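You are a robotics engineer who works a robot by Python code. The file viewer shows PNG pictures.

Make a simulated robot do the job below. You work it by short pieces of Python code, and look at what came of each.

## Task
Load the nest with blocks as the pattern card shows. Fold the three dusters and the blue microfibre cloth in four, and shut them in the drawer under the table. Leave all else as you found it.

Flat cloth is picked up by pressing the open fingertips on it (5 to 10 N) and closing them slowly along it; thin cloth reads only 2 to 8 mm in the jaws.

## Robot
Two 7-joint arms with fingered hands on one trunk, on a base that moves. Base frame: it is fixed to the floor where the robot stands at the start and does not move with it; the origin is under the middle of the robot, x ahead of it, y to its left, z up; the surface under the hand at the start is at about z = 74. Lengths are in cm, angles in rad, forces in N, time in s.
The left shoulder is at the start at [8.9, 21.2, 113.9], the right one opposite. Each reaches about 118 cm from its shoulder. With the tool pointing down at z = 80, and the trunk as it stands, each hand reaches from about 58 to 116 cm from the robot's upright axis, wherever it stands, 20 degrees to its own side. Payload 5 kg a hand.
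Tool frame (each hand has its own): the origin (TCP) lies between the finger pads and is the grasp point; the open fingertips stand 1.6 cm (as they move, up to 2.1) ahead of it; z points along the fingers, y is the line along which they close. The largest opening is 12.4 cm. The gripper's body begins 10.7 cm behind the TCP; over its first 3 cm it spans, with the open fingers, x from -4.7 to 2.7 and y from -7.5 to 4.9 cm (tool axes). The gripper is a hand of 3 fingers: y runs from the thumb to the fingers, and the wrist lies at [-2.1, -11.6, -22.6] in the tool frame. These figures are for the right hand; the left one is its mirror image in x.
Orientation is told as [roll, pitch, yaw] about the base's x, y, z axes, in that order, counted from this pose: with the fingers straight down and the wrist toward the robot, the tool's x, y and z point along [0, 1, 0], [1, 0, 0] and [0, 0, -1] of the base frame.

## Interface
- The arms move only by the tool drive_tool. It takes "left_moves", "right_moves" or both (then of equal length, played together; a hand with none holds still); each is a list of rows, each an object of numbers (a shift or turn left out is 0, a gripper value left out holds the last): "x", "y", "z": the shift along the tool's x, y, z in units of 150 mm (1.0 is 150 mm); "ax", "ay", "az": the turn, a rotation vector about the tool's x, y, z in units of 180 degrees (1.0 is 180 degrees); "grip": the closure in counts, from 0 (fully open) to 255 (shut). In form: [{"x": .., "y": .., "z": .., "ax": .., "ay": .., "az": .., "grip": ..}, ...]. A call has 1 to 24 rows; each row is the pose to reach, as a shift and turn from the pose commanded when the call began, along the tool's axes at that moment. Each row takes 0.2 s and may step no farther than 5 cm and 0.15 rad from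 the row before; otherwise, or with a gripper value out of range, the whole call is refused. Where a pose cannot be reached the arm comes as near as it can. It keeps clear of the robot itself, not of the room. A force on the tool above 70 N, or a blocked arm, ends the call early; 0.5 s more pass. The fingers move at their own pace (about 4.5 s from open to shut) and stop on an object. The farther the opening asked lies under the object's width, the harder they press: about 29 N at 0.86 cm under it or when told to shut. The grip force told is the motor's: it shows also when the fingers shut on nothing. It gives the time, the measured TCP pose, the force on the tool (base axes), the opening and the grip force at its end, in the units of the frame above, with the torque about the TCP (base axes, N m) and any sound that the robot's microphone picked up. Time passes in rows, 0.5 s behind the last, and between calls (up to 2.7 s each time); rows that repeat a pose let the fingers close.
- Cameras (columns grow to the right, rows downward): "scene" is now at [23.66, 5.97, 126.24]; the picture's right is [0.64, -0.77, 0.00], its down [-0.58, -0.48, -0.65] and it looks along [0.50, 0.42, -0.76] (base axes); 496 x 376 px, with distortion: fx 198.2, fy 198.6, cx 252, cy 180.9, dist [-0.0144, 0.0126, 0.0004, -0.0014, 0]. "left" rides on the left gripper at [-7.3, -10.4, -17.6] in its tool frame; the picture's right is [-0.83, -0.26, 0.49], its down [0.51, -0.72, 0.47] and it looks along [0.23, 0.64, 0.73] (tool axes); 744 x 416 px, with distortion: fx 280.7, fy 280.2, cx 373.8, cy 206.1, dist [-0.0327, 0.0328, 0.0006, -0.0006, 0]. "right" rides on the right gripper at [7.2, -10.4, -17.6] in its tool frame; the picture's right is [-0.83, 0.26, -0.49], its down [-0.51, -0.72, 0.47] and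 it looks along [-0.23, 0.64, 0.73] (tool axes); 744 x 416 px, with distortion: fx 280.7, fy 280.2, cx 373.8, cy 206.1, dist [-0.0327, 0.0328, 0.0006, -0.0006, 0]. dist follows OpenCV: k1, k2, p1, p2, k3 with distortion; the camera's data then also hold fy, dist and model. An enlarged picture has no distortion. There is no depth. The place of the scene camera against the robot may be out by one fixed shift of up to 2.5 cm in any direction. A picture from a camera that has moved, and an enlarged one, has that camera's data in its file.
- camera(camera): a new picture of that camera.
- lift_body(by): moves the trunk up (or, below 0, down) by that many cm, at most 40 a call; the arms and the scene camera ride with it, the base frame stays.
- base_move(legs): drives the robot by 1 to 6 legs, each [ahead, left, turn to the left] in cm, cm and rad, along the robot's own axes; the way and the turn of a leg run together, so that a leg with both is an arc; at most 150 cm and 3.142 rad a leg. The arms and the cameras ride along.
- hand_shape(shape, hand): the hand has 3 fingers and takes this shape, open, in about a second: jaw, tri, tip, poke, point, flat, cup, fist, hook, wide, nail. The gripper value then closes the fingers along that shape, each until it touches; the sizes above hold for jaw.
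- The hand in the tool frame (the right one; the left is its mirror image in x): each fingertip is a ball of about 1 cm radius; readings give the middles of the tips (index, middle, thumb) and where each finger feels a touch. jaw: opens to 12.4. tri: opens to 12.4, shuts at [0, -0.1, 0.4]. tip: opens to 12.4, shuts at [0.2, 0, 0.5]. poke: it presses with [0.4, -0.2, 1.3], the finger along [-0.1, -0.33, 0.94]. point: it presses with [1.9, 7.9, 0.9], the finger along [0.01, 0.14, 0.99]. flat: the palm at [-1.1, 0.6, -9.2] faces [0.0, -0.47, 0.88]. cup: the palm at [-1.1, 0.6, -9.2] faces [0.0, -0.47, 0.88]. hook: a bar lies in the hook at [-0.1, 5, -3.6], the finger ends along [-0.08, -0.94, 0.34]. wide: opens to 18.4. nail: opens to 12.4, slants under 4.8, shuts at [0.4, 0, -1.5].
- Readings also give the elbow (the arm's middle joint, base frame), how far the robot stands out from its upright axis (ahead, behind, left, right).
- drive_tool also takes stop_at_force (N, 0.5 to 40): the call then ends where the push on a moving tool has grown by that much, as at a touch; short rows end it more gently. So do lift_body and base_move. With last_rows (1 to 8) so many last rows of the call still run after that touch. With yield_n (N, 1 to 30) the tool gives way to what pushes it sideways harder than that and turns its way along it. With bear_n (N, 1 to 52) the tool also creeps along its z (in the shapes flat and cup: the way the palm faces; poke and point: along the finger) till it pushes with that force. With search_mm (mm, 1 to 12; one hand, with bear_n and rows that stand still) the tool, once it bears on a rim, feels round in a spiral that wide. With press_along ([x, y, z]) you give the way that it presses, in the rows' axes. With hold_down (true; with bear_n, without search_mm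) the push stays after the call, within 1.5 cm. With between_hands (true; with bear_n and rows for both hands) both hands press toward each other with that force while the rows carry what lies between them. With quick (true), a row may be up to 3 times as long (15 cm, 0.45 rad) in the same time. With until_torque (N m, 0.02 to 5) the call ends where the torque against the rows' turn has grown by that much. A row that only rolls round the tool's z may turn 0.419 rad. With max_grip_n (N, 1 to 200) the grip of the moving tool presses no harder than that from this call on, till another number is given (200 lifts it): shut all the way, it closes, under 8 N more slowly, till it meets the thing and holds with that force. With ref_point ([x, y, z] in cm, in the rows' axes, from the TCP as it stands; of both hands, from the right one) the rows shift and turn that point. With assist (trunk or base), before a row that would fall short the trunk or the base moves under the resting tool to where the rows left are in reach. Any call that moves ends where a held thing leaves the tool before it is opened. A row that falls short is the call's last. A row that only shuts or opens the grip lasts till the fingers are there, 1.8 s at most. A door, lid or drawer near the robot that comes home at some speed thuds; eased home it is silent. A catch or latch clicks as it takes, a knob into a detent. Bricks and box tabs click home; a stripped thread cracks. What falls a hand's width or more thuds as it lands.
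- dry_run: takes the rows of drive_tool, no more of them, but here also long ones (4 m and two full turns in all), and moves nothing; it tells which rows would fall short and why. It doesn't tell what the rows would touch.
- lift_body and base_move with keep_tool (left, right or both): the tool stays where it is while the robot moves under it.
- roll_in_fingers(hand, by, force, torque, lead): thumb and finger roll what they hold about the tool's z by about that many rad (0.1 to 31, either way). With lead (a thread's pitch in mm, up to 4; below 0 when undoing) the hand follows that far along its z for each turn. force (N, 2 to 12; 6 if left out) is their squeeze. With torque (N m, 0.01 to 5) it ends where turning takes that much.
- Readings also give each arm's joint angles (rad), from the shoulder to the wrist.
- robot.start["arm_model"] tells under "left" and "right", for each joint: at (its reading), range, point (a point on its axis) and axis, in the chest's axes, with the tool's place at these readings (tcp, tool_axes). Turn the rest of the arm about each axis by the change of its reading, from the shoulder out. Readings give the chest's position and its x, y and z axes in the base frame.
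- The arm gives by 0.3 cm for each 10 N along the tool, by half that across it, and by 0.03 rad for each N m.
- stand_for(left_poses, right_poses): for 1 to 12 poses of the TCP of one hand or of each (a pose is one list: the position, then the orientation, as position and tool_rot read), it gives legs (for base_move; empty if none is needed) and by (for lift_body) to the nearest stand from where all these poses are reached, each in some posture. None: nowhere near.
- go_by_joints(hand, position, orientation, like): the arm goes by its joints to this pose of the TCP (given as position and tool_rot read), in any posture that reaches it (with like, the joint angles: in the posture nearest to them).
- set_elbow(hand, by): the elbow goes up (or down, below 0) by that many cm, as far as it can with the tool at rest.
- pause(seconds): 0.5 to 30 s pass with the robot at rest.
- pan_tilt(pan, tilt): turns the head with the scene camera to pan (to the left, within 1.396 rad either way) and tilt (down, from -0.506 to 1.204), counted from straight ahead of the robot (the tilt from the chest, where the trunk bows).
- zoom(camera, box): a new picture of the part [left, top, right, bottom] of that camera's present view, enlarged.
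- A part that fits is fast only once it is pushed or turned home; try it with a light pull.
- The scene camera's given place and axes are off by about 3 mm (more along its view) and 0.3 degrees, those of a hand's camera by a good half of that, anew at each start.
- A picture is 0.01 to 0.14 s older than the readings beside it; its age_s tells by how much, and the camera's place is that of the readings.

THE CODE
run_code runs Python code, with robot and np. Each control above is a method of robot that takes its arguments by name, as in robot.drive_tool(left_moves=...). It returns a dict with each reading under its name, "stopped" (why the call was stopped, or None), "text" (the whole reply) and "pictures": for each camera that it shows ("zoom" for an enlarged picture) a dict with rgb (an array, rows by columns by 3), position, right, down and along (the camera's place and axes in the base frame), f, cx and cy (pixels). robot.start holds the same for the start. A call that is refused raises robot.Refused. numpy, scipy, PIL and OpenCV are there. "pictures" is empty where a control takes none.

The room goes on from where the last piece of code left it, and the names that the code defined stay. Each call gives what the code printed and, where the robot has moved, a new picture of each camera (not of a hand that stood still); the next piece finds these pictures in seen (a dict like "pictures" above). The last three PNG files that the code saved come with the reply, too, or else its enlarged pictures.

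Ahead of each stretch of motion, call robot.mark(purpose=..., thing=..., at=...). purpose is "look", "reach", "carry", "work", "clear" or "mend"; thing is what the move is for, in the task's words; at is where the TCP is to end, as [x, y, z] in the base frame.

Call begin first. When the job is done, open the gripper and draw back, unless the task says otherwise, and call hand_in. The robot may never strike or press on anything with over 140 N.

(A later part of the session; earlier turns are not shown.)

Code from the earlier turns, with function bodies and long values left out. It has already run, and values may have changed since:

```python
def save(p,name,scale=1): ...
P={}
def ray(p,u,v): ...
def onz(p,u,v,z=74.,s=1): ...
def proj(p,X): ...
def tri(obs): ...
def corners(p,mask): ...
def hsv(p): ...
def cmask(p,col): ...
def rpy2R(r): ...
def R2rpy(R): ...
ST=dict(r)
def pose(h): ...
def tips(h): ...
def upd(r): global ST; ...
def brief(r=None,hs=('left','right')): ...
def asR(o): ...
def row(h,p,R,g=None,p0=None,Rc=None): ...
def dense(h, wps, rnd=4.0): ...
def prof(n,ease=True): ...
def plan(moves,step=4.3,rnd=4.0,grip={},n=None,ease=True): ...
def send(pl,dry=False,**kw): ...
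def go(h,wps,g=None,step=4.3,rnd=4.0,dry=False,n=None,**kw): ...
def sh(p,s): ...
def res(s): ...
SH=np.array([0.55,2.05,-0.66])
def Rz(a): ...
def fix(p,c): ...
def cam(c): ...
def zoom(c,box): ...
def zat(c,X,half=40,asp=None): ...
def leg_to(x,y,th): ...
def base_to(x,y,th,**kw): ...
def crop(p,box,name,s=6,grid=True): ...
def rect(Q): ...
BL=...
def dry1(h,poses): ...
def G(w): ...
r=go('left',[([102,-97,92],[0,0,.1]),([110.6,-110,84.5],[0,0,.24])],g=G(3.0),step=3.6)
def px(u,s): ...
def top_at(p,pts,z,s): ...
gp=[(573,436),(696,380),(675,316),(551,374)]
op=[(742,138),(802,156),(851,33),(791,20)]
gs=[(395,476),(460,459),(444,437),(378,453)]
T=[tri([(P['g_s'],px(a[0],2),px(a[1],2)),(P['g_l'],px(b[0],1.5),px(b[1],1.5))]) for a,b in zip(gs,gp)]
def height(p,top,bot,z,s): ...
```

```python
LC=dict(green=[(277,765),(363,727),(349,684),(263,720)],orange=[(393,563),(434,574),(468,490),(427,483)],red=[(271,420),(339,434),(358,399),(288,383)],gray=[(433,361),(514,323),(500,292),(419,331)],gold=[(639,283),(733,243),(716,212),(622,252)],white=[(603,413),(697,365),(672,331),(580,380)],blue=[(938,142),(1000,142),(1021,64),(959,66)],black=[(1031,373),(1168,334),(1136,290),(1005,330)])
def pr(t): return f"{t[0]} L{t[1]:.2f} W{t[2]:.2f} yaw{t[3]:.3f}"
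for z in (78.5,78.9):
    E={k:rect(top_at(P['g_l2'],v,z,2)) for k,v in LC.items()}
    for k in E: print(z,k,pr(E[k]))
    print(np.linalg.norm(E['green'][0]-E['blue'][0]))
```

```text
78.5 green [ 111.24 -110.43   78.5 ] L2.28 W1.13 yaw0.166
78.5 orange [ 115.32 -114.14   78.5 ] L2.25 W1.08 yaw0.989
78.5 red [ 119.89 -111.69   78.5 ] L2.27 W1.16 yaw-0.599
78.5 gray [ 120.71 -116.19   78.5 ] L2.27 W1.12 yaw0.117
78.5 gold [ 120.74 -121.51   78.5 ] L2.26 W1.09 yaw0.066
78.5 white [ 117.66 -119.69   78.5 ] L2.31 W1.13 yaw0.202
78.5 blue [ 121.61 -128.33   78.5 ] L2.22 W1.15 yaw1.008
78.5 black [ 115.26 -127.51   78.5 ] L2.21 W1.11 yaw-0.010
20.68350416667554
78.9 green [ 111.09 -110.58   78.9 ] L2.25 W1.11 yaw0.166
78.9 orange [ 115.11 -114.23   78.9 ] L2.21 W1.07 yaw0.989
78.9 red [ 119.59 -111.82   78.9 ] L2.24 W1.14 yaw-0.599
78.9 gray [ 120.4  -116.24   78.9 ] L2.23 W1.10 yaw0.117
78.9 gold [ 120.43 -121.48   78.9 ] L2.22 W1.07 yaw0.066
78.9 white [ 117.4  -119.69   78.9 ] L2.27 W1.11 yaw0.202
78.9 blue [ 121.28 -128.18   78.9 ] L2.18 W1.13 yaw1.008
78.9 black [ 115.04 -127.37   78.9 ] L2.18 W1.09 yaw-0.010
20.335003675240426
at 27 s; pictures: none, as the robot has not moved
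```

```python
r=go('left',[([110.8,-110.6,82],[0,0,.19]),([110.8,-110.6,78.7],None)],step=1.6,rnd=1,stop_at_force=4); brief(hs=['left']); print(r['left_fingertips'])
def ztcp(h,half=62,off=(0,0,1.0)):
    p,R=pose(h); return zat(h,p+R@np.array(off),half)
P['g_l3']=ztcp('left',75); save(P['g_l3'],'a.png',1.5)
P['g_s3']=zat('scene',[111,-111,78],30); save(P['g_s3'],'b.png',2)
print('tips',proj(P['g_l3'],tips('left'))*1.5, proj(P['g_s3'],tips('left'))*2)
```

```text
left p [110.79, -110.66, 78.69] rot [0.0, -0.002, 0.192] F [-0.1, -0.1, 0.1] w 3.12 gf 0.1 elb [83.8, -70.19, 91.59]
  > left joints allow a turn about the tool's z of: [4.014, -1.745]
t 30.0 base [28.4, -96.14, -0.22] chest [35.6, -97.51, 114.9]
[[-0.17, 2.47, 0.49], [1.35, -0.37, -5.73], [-0.02, -2.57, 0.35]]
tips [[486.64  98.7 ]
 [ 46.01 173.19]
 [600.63 521.74]] [[454.65 310.04]
 [433.31 184.09]
 [534.49 441.49]]
at 30 s; pictures: scene, left, a.png, b.png
```

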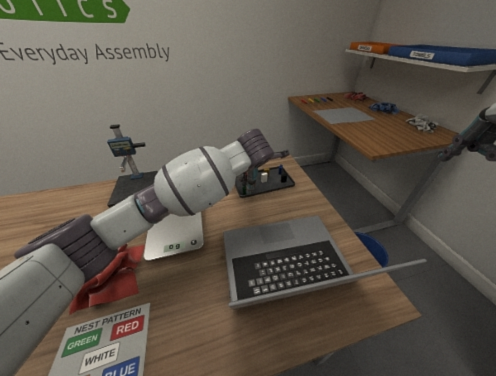

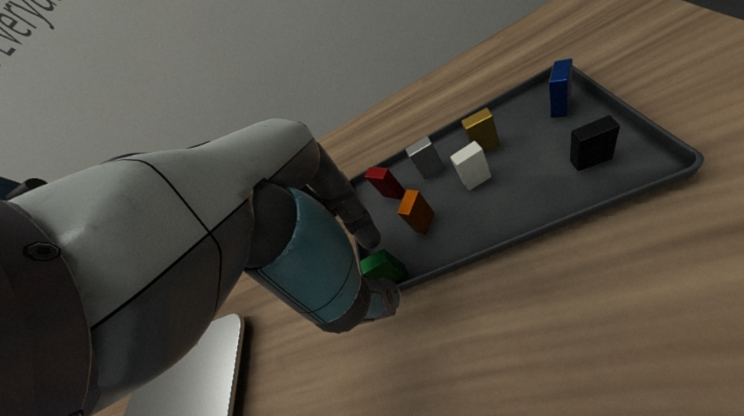

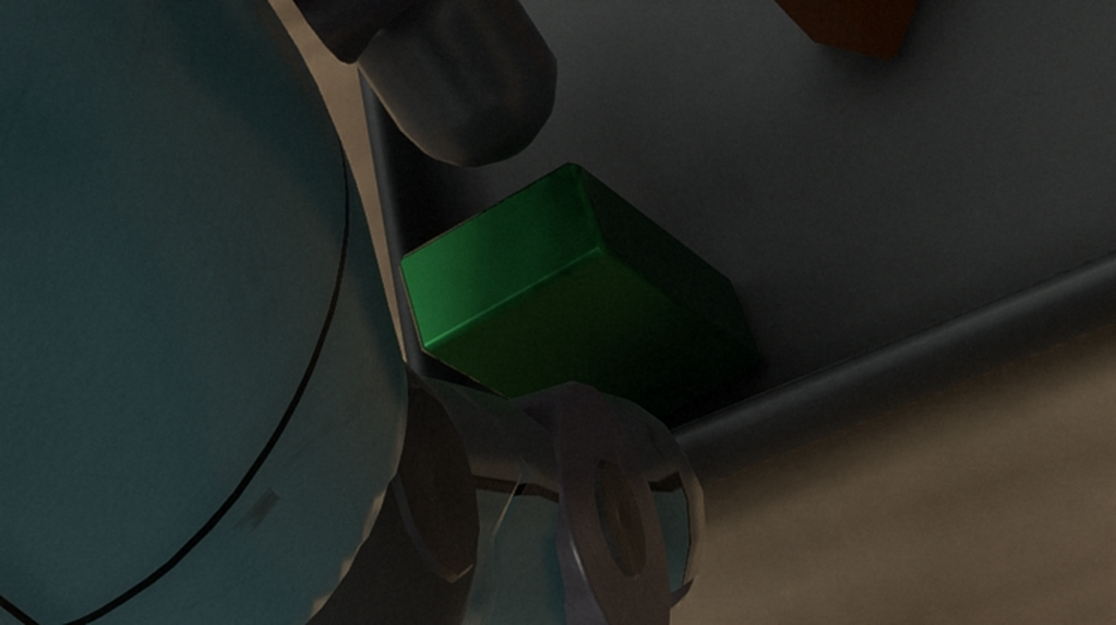

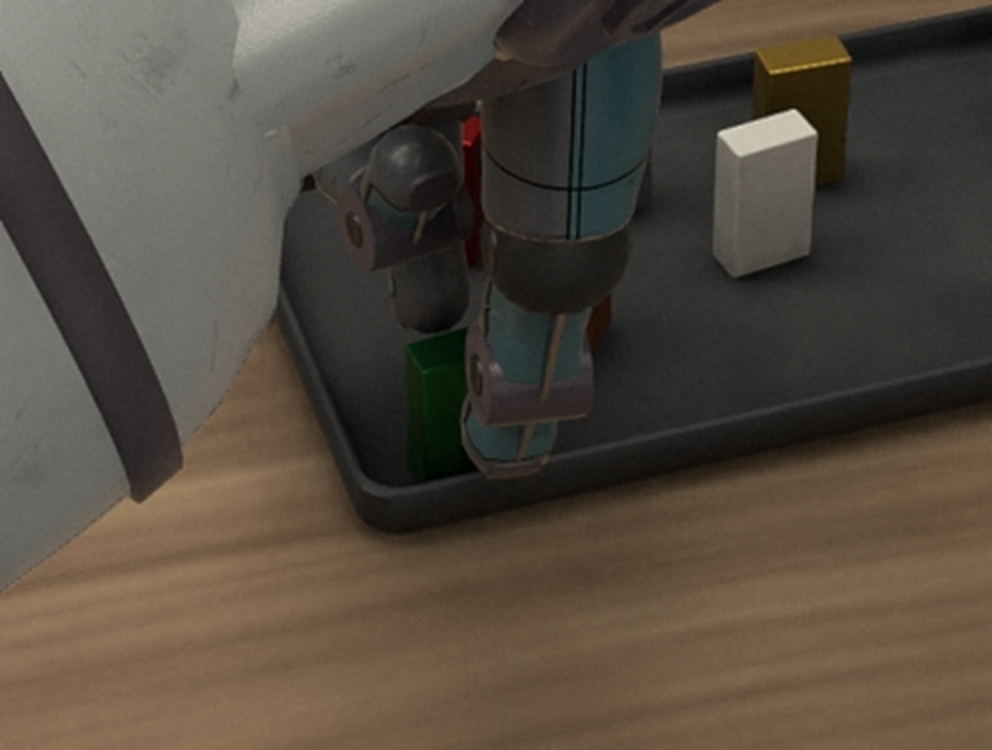

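```python
g3=[(425,351),(603,250),(573,160),(399,262)]
T=[tri([(P['g_l'],px(a[0],1.5),px(a[1],1.5)),(P['g_l3'],px(b[0],1.5),px(b[1],1.5))]) for a,b in zip(gp,g3)]; print('2 left views',pr(rect([t[0] for t in T])),T[0][1])
for z in (78.6,79,79.4): print(pr(rect(top_at(P['g_l3'],g3,z,1.5))))
A=lambda p,u,v,s:(p,px(u,s),px(v,s))
print('nearleft',tri([A(P['g_l3'],425,351,1.5),A(P['g_s3'],423,375,2)]))
print('farleft',tri([A(P['g_l3'],399,262,1.5),A(P['g_s3'],404,346,2)]))
print('index',tri([A(P['g_l3'],471,80,1.5),A(P['g_s3'],430,293,2)]))
print('thumb',tri([A(P['g_l3'],600,505,1.5),A(P['g_s3'],510,428,2)]))
print(tips('left'))
def bright(p,g=0.55):
    q=dict(p); q['rgb']=(255*(np.asarray(p['rgb'])/255.)**g).astype(np.uint8); return q
crop(bright(P['g_s3']),(170,110,320,260),'a.png',6)
```

```text
2 left views [ 111.28 -110.39   78.37] L2.33 W1.11 yaw0.157 [0.009145858515247777, 0.009145858515250566]
[ 111.16 -110.51   78.6 ] L2.22 W1.10 yaw0.210
[ 110.95 -110.72   79.  ] L2.17 W1.08 yaw0.210
[ 110.74 -110.92   79.4 ] L2.12 W1.05 yaw0.210
nearleft (array([ 110.67, -109.25,   78.41]), [0.21173191244382025, 0.21173191244384773])
farleft (array([ 111.77, -109.01,   78.39]), [0.2076314259205893, 0.20763142592061892])
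index (array([ 113.8 , -109.99,   78.14]), [0.20105571806026679, 0.20105571806027445])
thumb (array([ 108.69, -110.89,   78.2 ]), [0.26406804600573497, 0.26406804600575895])
[[ 113.25 -110.36   78.2 ]
 [ 110.16 -109.41   84.42]
 [ 108.27 -111.17   78.33]]
at 30 s; pictures: a.png
```

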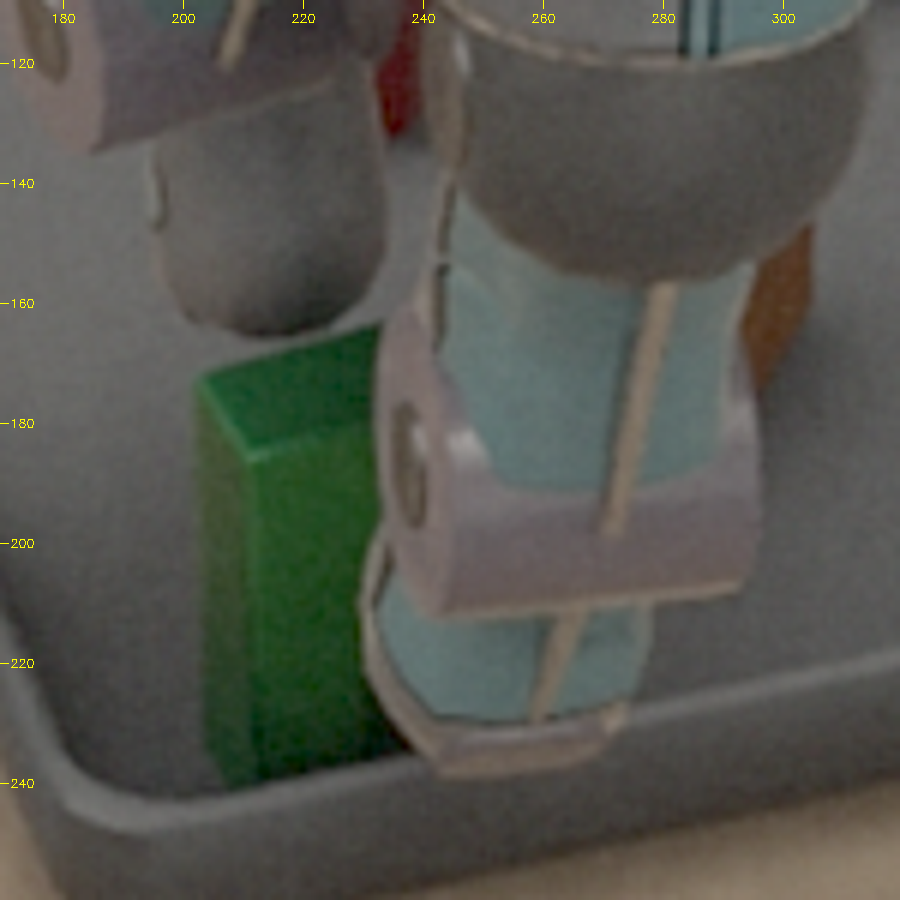

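```python
r=go('left',[([111.0,-110.38,78.05],[0,0,.195])],n=2); 
def grip(h,w,n=1,**kw):
    hs=[h] if isinstance(h,str) else h
    return upd(robot.drive_tool(**{a+'_moves':[dict(grip=G(w))]*n for a in hs},**kw))
r=grip('left',0,2,max_grip_n=12); brief(hs=['left']); print(r['left_fingertips'])
P['g_l4']=ztcp('left',75); save(bright(P['g_l4'],.7),'a.png',1.5)
P['g_s4']=zat('scene',[111,-111,78],30); save(bright(P['g_s4'],.7),'b.png',2)
```

```text
left p [111.04, -110.32, 78.06] rot [-0.002, -0.004, 0.192] F [0.2, 0.2, 1.1] w 0.7 gf 12.3 elb [83.61, -70.0, 91.31]
  > left_mean force: [0.15, -0.07, 0.51]
  > left_touch: [[-0.25, 0.64, 0.48], -, [-0.08, -0.51, 0.43]]
  > right_mean force: [0.5, 0.22, -0.16]
  > left joints allow a turn about the tool's z of: [4.014, -1.745]
t 33.0 base [28.4, -96.14, -0.22] chest [35.59, -97.51, 114.9]
[[-0.38, 1.32, 0.54], [1.29, -0.37, -6.78], [-0.03, -1.33, 0.26]]
at 33 s; pictures: scene, left, a.png, b.png
```

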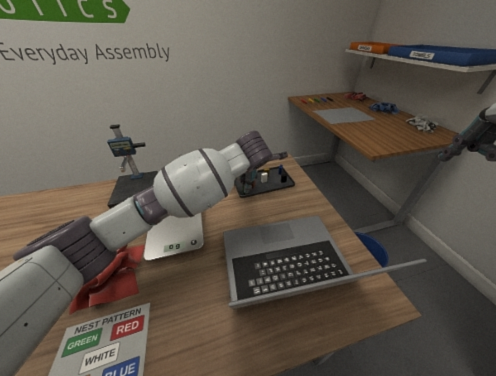

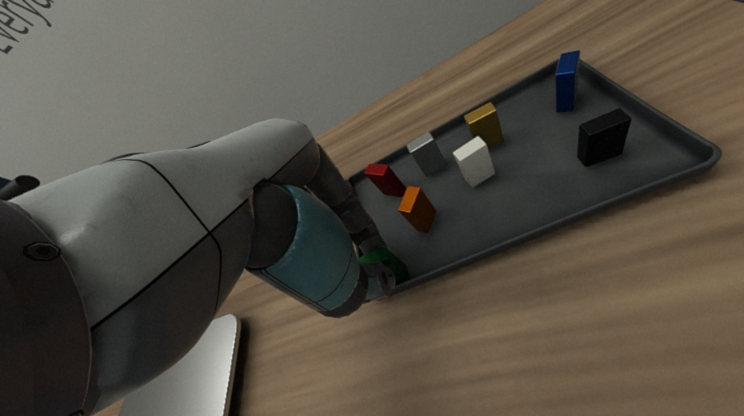

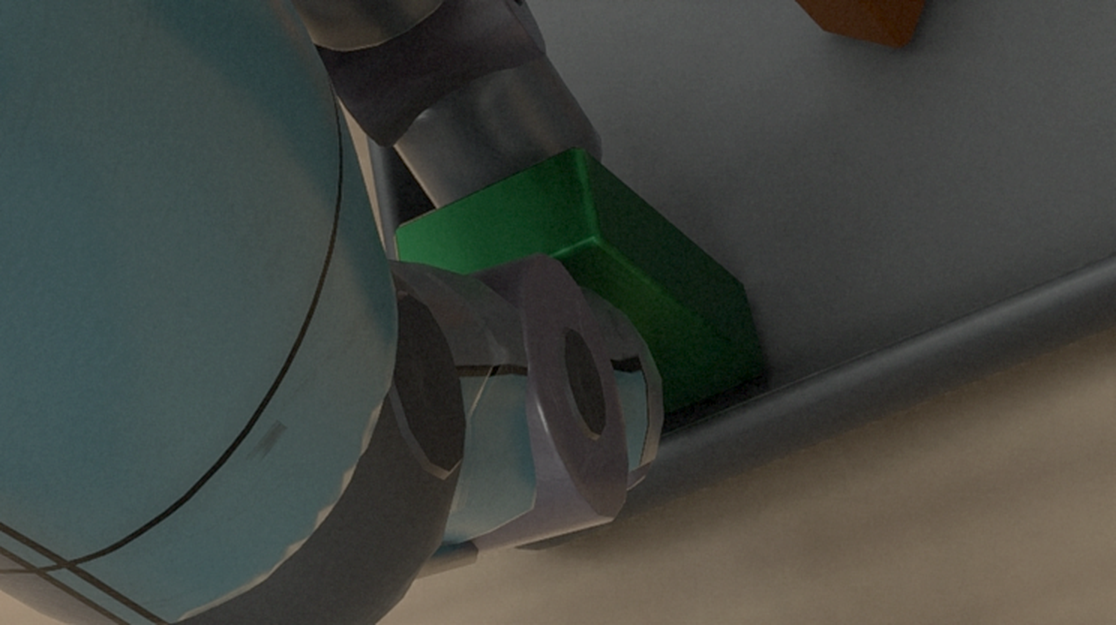

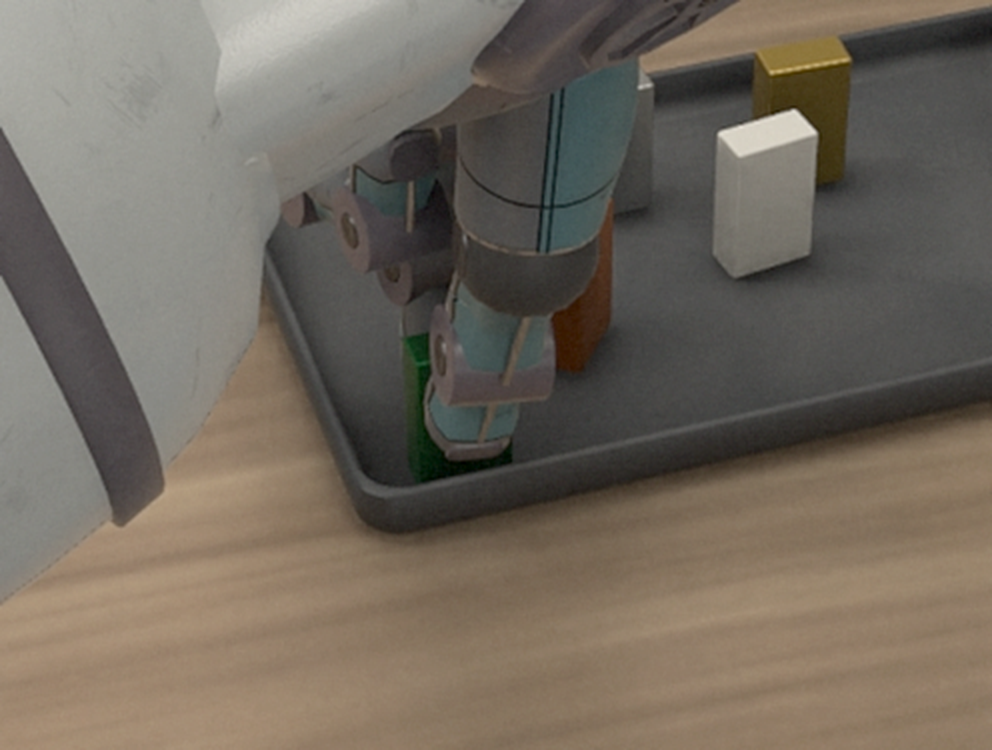

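```python
robot.mark(purpose='carry',thing='green block',at=[100,-80,92])
pl=plan({'left':[([111.04,-110.32,87],None),([100,-80,92],[0,0,-.15])],'right':[([88,-138,105],[0,0,.1]),([110,-121,98],[0,0,.8])]},step=3.6,rnd=2.5,grip={'right':G(2.8)})
r=send(pl); brief()
save(bright(ztcp('left',75),.7),'a.png',1.5)
```

```text
left p [100.0, -80.05, 92.01] rot [0.0, 0.003, -0.147] F [0.0, -0.2, 0.0] w 0.7 gf 12.1 elb [68.4, -38.9, 102.61]
right p [110.01, -121.07, 98.0] rot [-0.002, 0.0, 0.798] F [0.4, -0.2, -0.4] w 2.61 gf 0.1 elb [66.48, -151.8, 107.8]
  > left_touch: [[-0.34, 0.6, 0.48], -, [-0.15, -0.62, 0.35]]
  > left joints allow a turn about the tool's z of: [3.84, -1.92]
  > right joints allow a turn about the tool's z of: [3.491, -2.443]
t 36.3 base [28.4, -96.14, -0.22] chest [35.57, -97.51, 114.93]
at 36 s; pictures: scene, right, left, a.png
```

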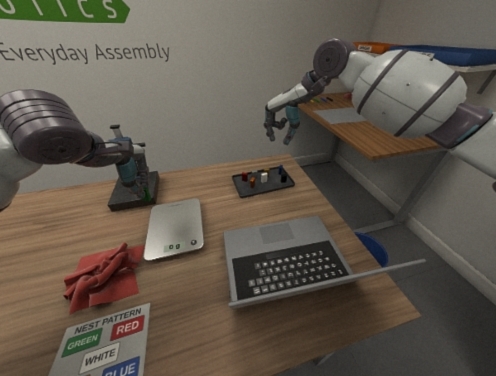

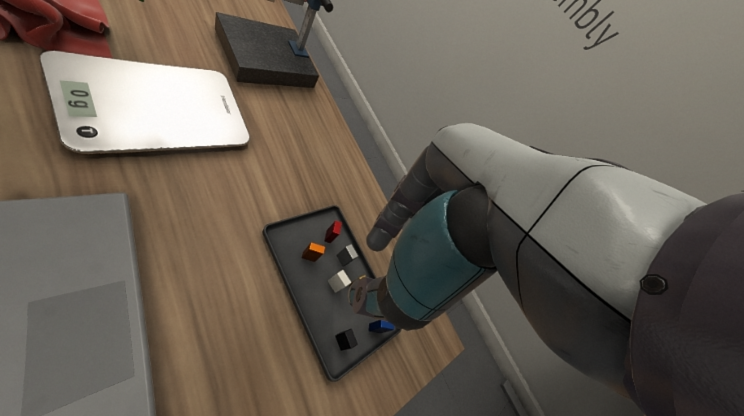

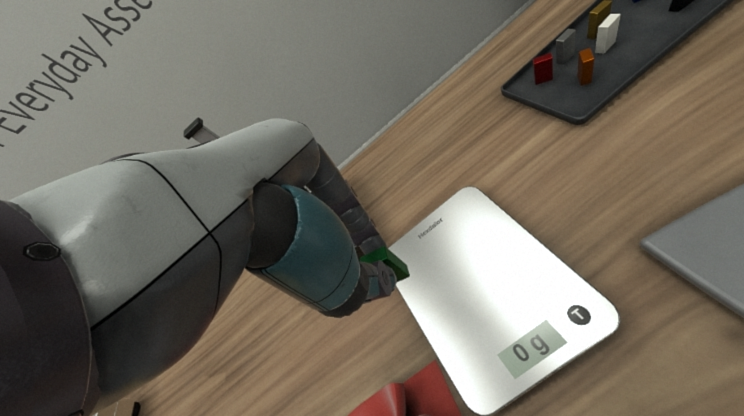

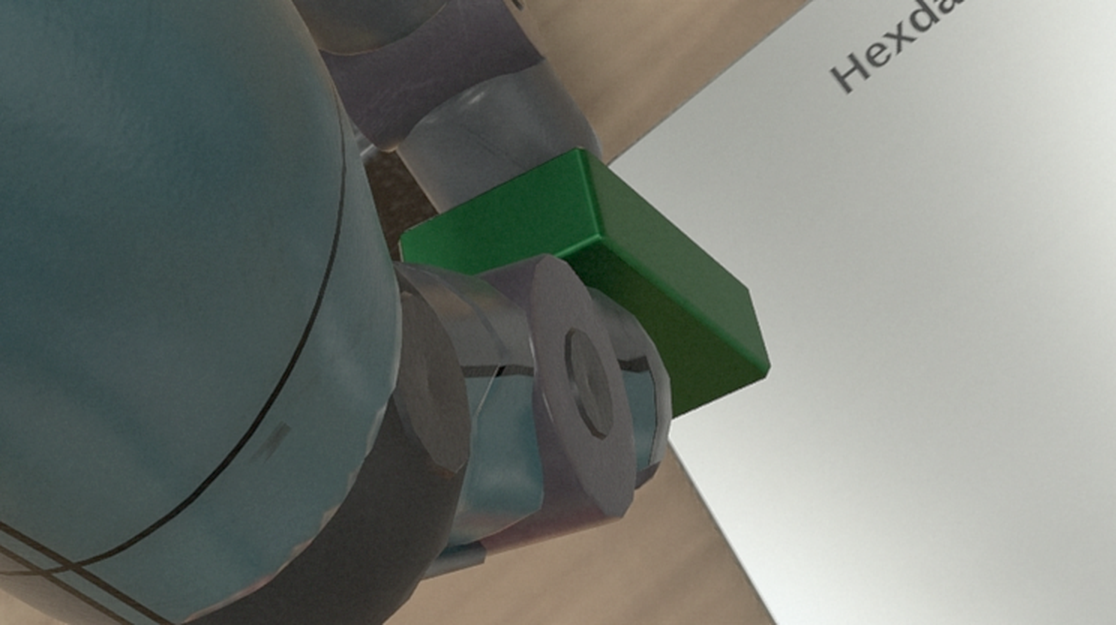

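```python
P['s5']=cam('scene'); z=zoom('scene',[330,215,450,305]); P['lid']=z; save(z,'b.png',2)
P['o_r1']=zat('right',[117,-117,77.5],75); save(bright(P['o_r1'],.8),'a.png',1.5)
print(tri([(P['s5'],425,261),(P['s3'],390,211),(sh(P['s1'],SH),875/2,170/2)]))
print(tri([(P['s5'],229,305),(sh(P['zside'],SH),780/2,643/2)]))
```

```text
(array([  66.18, -132.85,   95.44]), [0.242376749761713, 0.4827239533559164, 0.717165470730911])
(array([ 66.31, -99.29,  96.45]), [0.44516080588996015, 0.4451608058899476])
at 36 s; pictures: b.png, a.png
```

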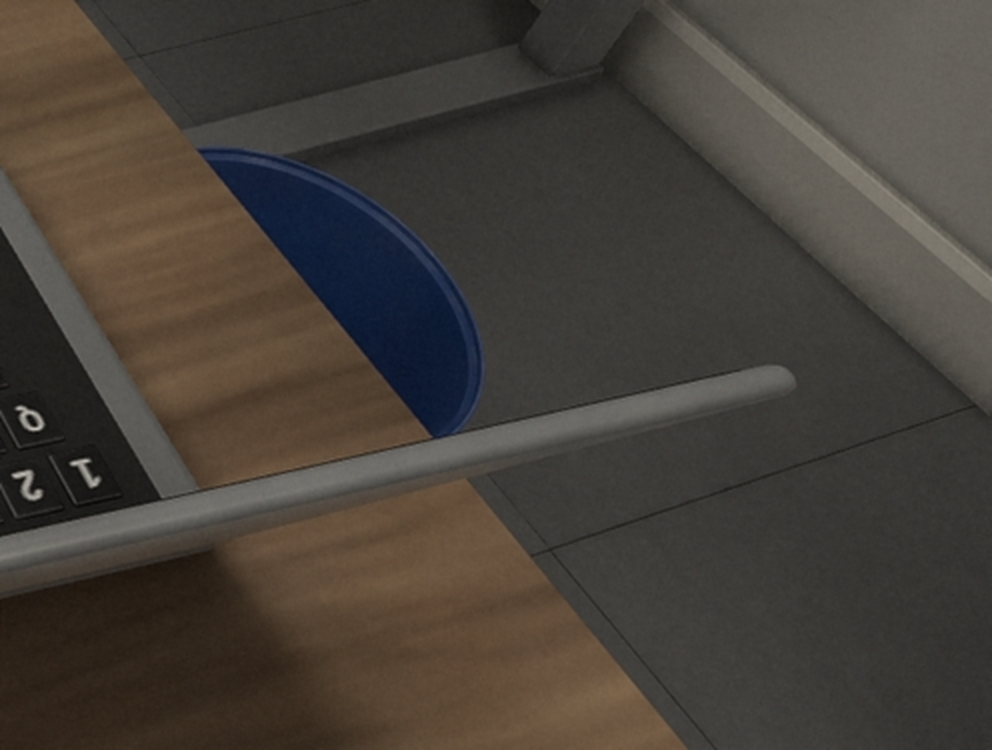

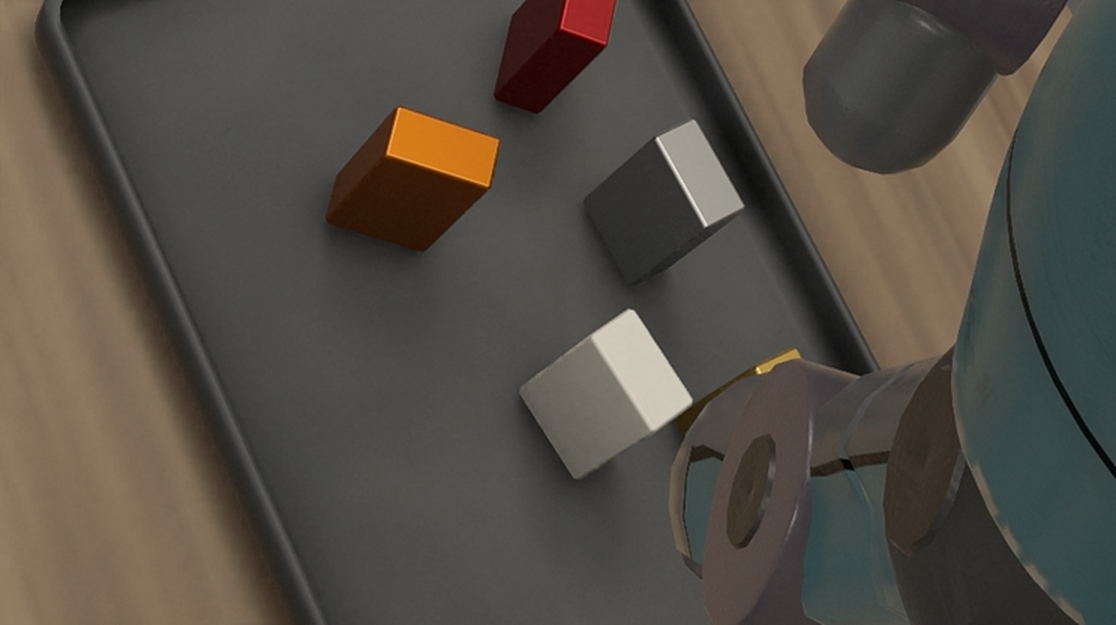

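```python
o1=[(386,155),(490,189),(501,140),(398,106)]
e=rect(top_at(P['o_r1'],o1,78.4,1.5)); print(pr(e)); print(proj(P['o_r1'],tips('right'))*1.5)
robot.mark(purpose='reach',thing='orange block',at=[e[0][0],e[0][1],78.1])
upd(robot.set_elbow(hand='right',by=12)); print(ST['right_elbow'])
r=go('right',[([e[0][0],e[0][1],87],[0,0,.99]),([e[0][0],e[0][1],82],None)],step=3,rnd=2); brief(hs=['right']); print(r['right_fingertips'])
P['o_r2']=ztcp('right',85,(0,0,2)); save(bright(P['o_r2'],.8),'a.png',1.5)
P['o_s2']=zat('scene',[115,-114,80],30); save(bright(P['o_s2'],.7),'b.png',2)
print('tips',proj(P['o_r2'],tips('right'))*1.5, proj(P['o_s2'],tips('right'))*2)
```

```text
[ 115.47 -113.36   78.4 ] L2.20 W1.09 yaw0.993
[[ 896.82  104.6 ]
 [1338.87  162.39]
 [ 794.34  498.24]]
[65.21, -153.19, 119.01]
right p [115.46, -113.31, 81.99] rot [0.003, -0.003, 0.99] F [0.3, -0.4, 0.2] w 2.61 gf 0.2 elb [72.18, -145.21, 109.6]
  > left_touch: [[-0.32, 0.59, 0.48], -, [-0.04, -0.63, 0.46]]
  > right joints allow a turn about the tool's z of: [3.316, -1.222]
t 40.0 base [28.4, -96.14, -0.22] chest [35.62, -97.5, 114.8]
[[0.09, 2.27, 0.57], [-1.34, -0.41, -5.66], [-0.01, -2.49, 0.31]]
tips [[ 655.1   113.5 ]
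 [1046.45  163.76]
 [ 565.14  461.66]] [[366.86 303.52]
 [497.78  69.19]
 [559.86 335.7 ]]
at 40 s; pictures: scene, right, a.png, b.png
```

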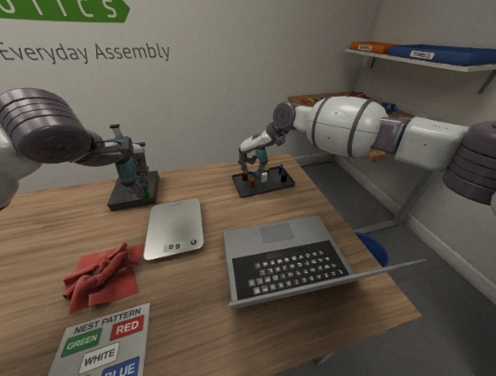

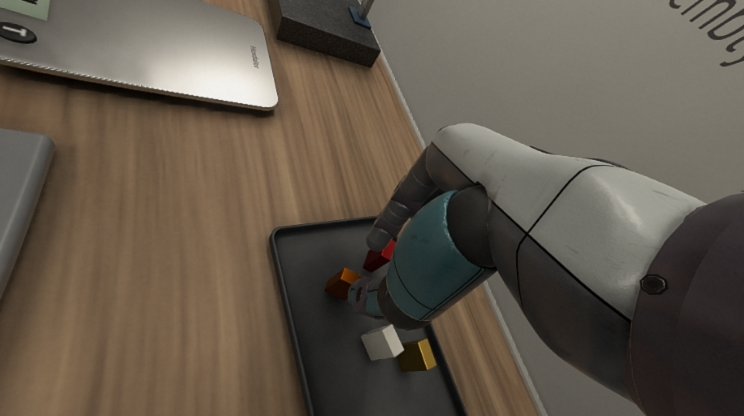

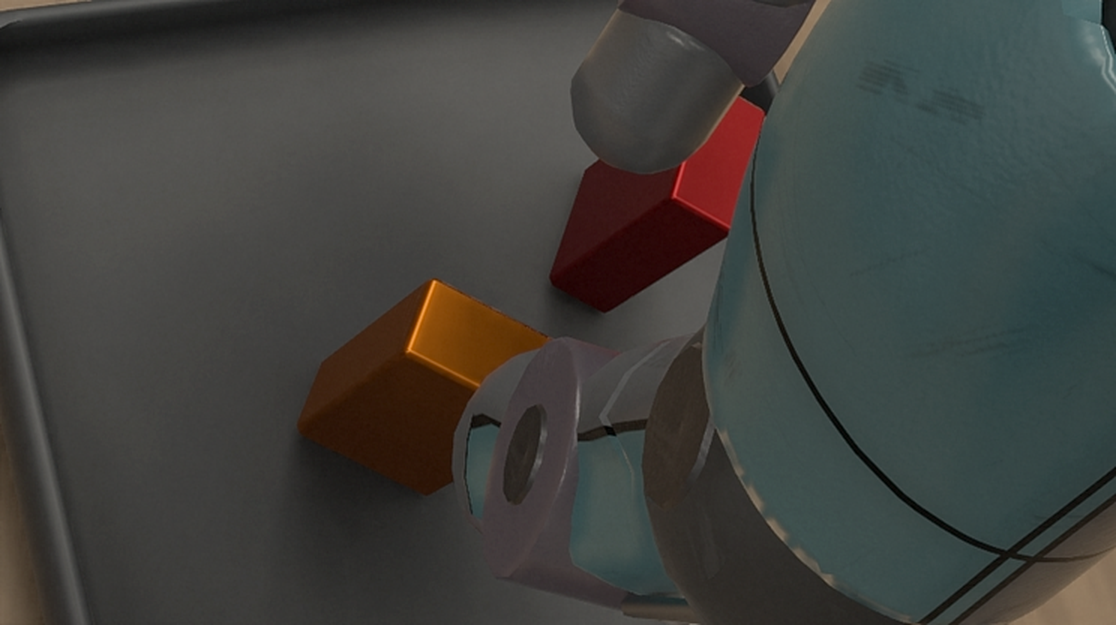

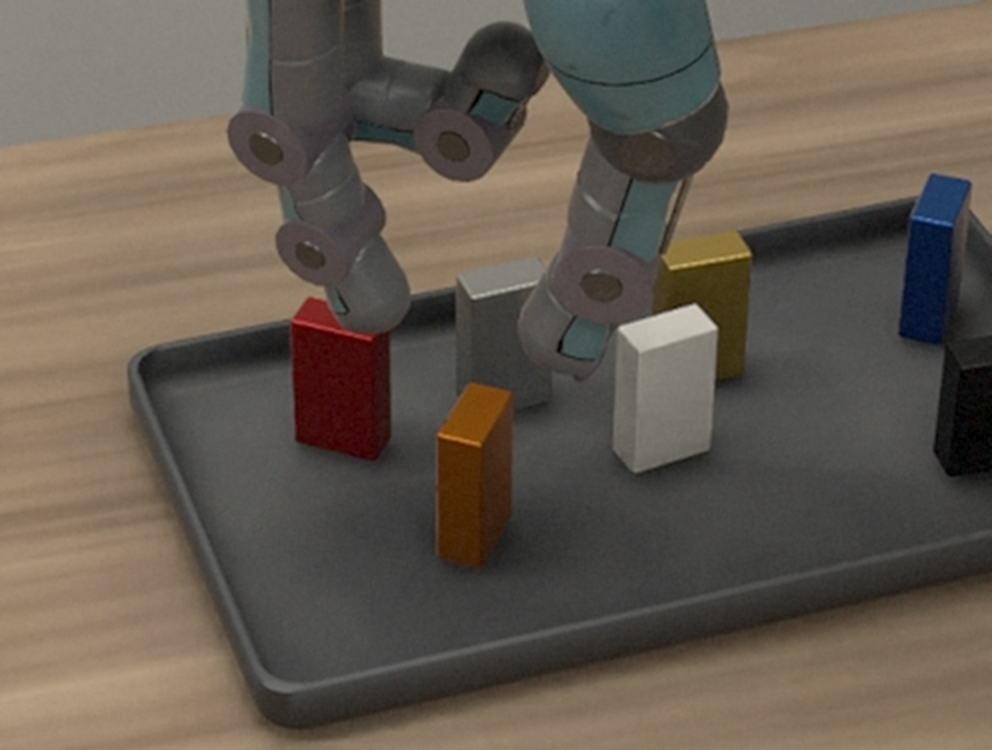

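```python
a=tri([A(P['o_r2'],405,355,1.5),A(P['o_s2'],479,444,2)]);b=tri([A(P['o_r2'],432,277,1.5),A(P['o_s2'],437,434,2)])
i=tri([A(P['o_r2'],648,97,1.5),A(P['o_s2'],370,293,2)]);t=tri([A(P['o_r2'],553,447,1.5),A(P['o_s2'],562,332,2)])
print(a,b,i,t,tips('right'),sep='\n')
yaw=.99; c=(a[0]+b[0])/2+1.1*np.array([np.sin(yaw),-np.cos(yaw),0]); off=(i[0]+t[0])/2-tips('right')[[0,2]].mean(0)
print('off',off,'block told',c-off)
print('2 views',tri([A(P['o_r2'],405,355,1.5),A(P['o_r1'],386,155,1.5)]),tri([A(P['o_r2'],432,277,1.5),A(P['o_r1'],398,106,1.5)]))
print(top_at(P['o_r2'],[(405,355),(432,277),(548,338)],78.4,1.5))
```

```text
(array([ 113.76, -113.41,   79.09]), [0.01648497510615981, 0.016484975106131155])
(array([ 114.29, -112.51,   79.14]), [0.0008634643397504922, 0.0008634643397445204])
(array([ 116.16, -111.36,   82.06]), [0.02730780700597883, 0.027307807005949605])
(array([ 113.72, -115.31,   82.1 ]), [0.023097211253575334, 0.023097211253594936])
[[ 116.63 -111.36   81.43]
 [ 116.36 -114.41   87.64]
 [ 114.1  -115.4    81.67]]
off [-0.43  0.04  0.53] block told [ 115.37 -113.61   78.58]
2 views (array([ 114.76, -112.93,   77.17]), [0.07043281391182454, 0.07043281391182406]) (array([ 115.92, -111.63,   76.07]), [0.029835592190012018, 0.029835592190034482])
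[array([ 114.09, -113.27,   78.4 ]), array([ 114.68, -112.31,   78.4 ]), array([ 116.18, -113.28,   78.4 ])]
at 40 s; pictures: none, as the robot has not moved
```

```python
r=go('right',[([115.45,-113.64,80.5],[0,0,.99]),([115.45,-113.64,78.15],None)],step=1.4,rnd=.8,stop_at_force=3); brief(hs=['right'])
if not r['stopped']:
    r=grip('right',0,2,max_grip_n=12); brief(hs=['right']); print(r['right_fingertips'])
P['o_r3']=ztcp('right',75); save(bright(P['o_r3'],.7),'a.png',1.5)
P['o_s3']=zat('scene',[115,-114,78],30); save(bright(P['o_s3'],.7),'b.png',2)
```

```text
right p [115.41, -113.64, 78.16] rot [0.0, 0.004, 0.99] F [0.4, 0.1, -0.1] w 2.61 gf 0.0 elb [72.21, -144.8, 107.9]
  > left_touch: [[-0.29, 0.65, 0.55], -, [-0.1, -0.51, 0.45]]
  > right joints allow a turn about the tool's z of: [3.316, -1.047]
t 42.0 base [28.4, -96.14, -0.22] chest [35.58, -97.49, 114.98]
right p [115.41, -113.65, 78.16] rot [0.0, 0.004, 0.99] F [0.2, 0.0, 0.1] w 0.39 gf 11.9 elb [72.21, -144.8, 107.9]
  > left_mean force: [0.04, 0.03, -0.13]
  > left_touch: [[-0.29, 0.54, 0.47], -, [-0.03, -0.61, 0.42]]
  > right_mean force: [0.36, 0.12, 0.12]
  > right_touch: [[0.3, 0.37, 0.54], -, [0.15, -0.69, 0.23]]
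  > right joints allow a turn about the tool's z of: [3.316, -1.047]
t 43.8 base [28.4, -96.14, -0.22] chest [35.58, -97.49, 114.98]
[[0.38, 1.14, 0.63], [-1.28, -0.4, -6.69], [-0.03, -1.51, 0.29]]
at 44 s; pictures: scene, right, a.png, b.png
```

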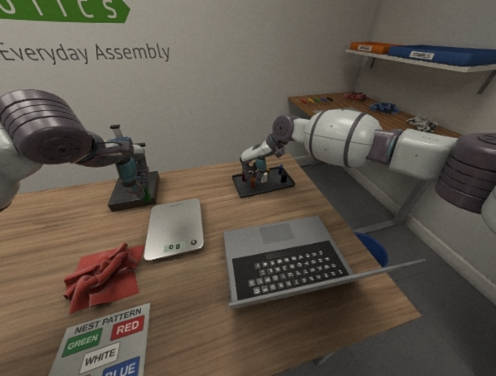

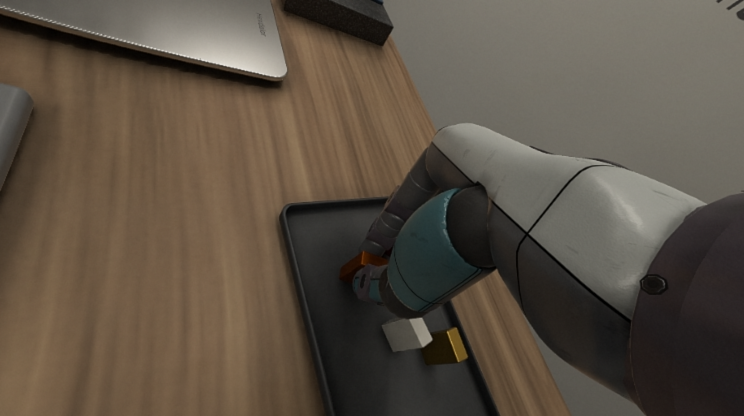

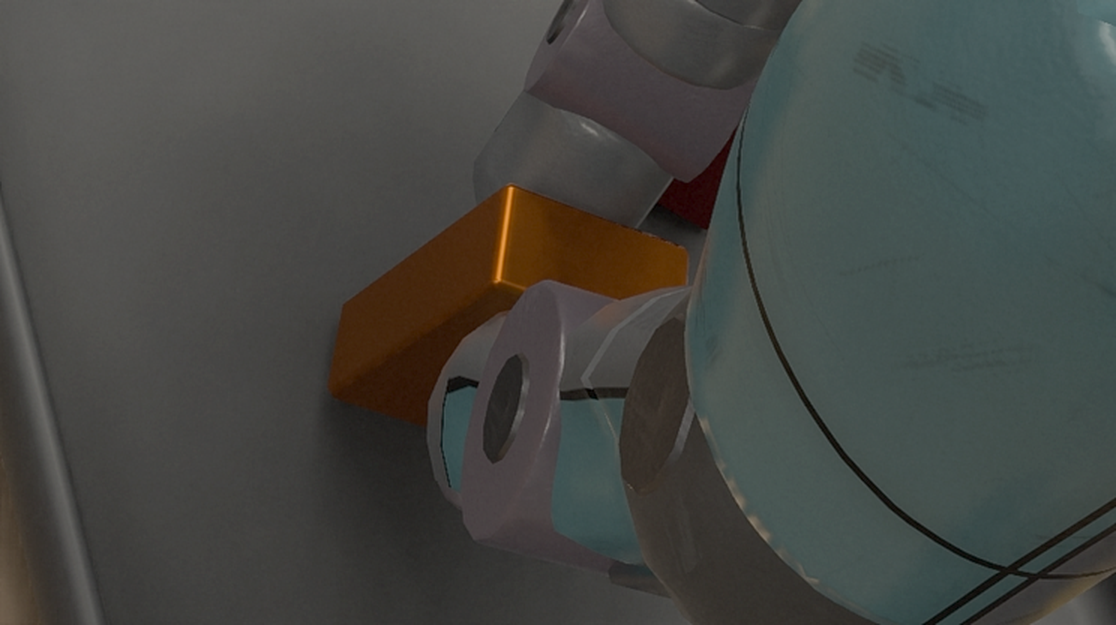

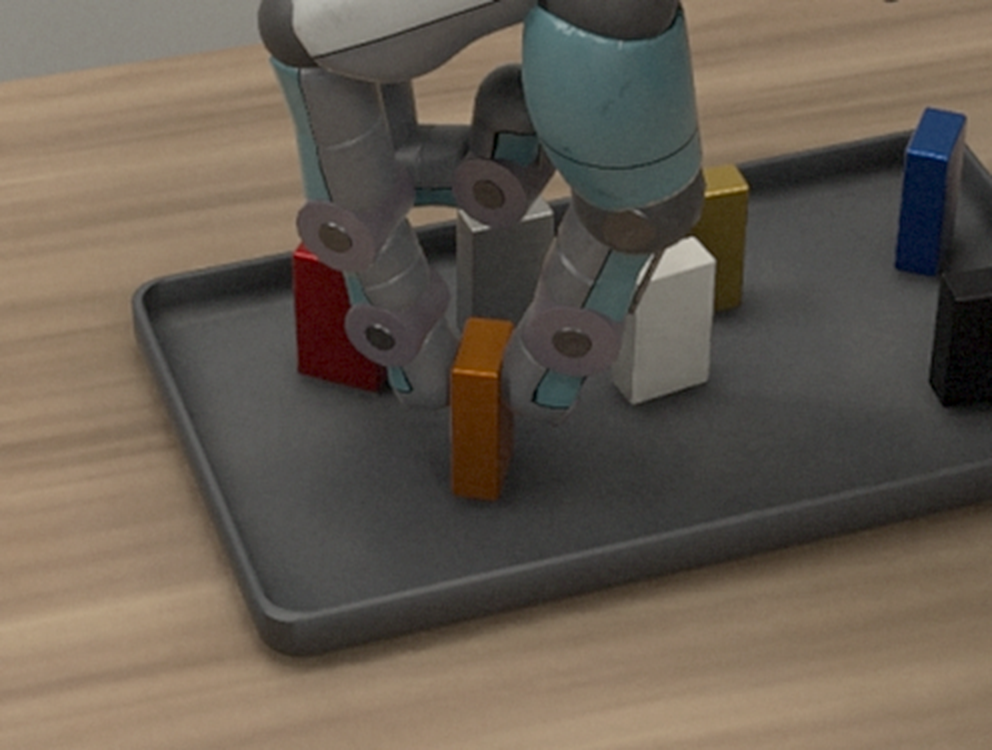

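```python
robot.mark(purpose='carry',thing='green and orange blocks',at=[111.2,-8.5,84])
r=go('right',[([115.41,-113.65,88],None),([94,-131,98],[0,0,-.2])],step=3.8,rnd=3); brief(hs=['right'])
if r['right_elbow'][2]>108:
    r=base_to(24,-42,.2); brief()
    P['n1_s']=zat('scene',[106.8,-12,81],42); save(P['n1_s'],'a.png',2)
```

```text
right p [94.04, -131.07, 97.97] rot [0.002, -0.001, -0.197] F [0.7, 0.4, -0.7] w 0.43 gf 12.0 elb [50.71, -162.02, 122.91]
  > left_touch: [[-0.32, 0.5, 0.46], -, [-0.15, -0.63, 0.43]]
  > right_touch: [[0.3, 0.35, 0.61], -, [0.22, -0.87, 0.23]]
  > right joints allow a turn about the tool's z of: [2.269, -3.84]
t 47.3 base [28.4, -96.14, -0.22] chest [35.59, -97.48, 114.93]
left p [82.46, 2.83, 92.02] rot [0.0, 0.004, 0.281] F [0.1, 0.1, -0.4] w 0.74 gf 12.0 elb [36.57, 27.3, 102.6]
right p [98.16, -46.13, 97.93] rot [0.003, -0.002, 0.23] F [0.3, -0.1, -0.4] w 0.43 gf 11.4 elb [71.5, -92.2, 122.9]
  > left_touch: [[-0.27, 0.56, 0.52], -, [-0.15, -0.61, 0.41]]
  > right_touch: [[0.44, 0.36, 0.6], -, [0.21, -0.85, 0.24]]
t 52.8 base [23.99, -41.14, 0.207] chest [31.07, -39.74, 114.91]
at 53 s; pictures: scene, right, left, a.png
```

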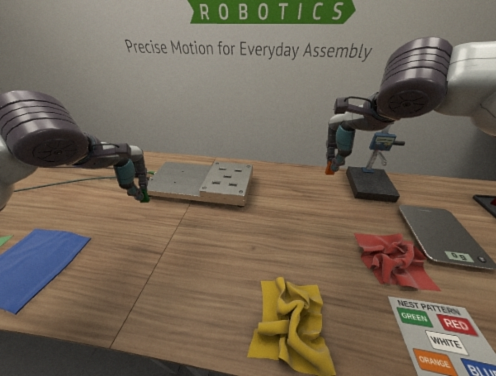

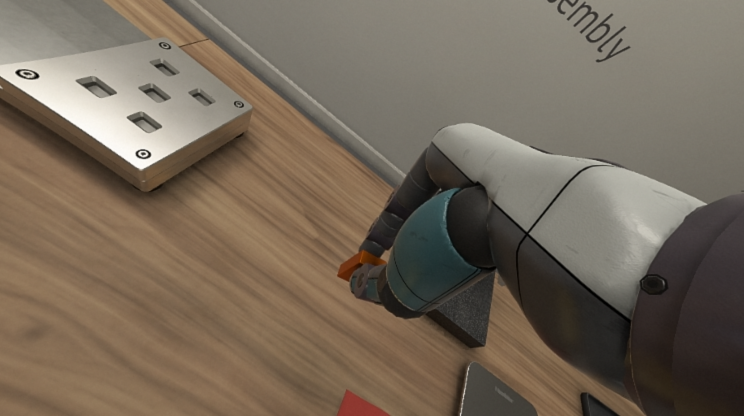

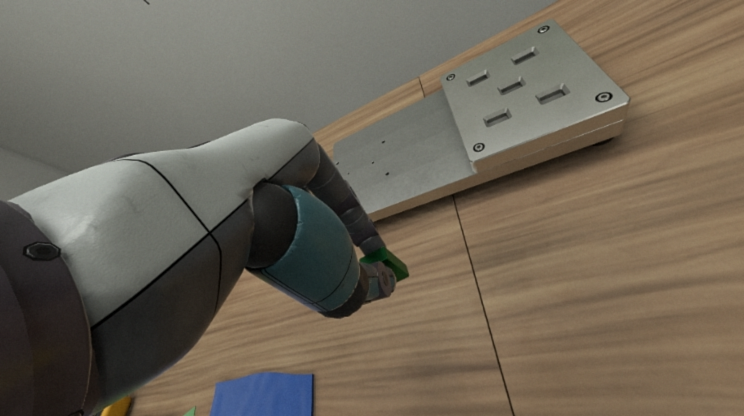

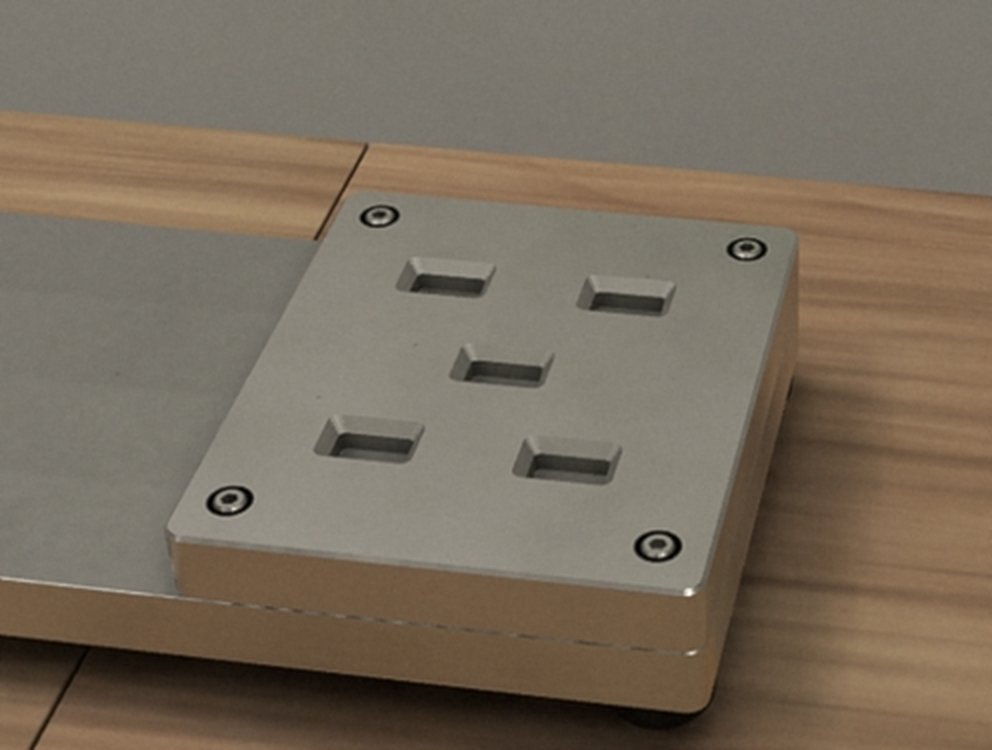

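```python
P['n1_l']=zoom('left',[430,10,640,160]); save(P['n1_l'],'a.png',2)
P['n1_r']=zoom('right',[5,25,265,185]); save(P['n1_r'],'b.png',2)
```

```text
at 53 s; pictures: a.png, b.png
```

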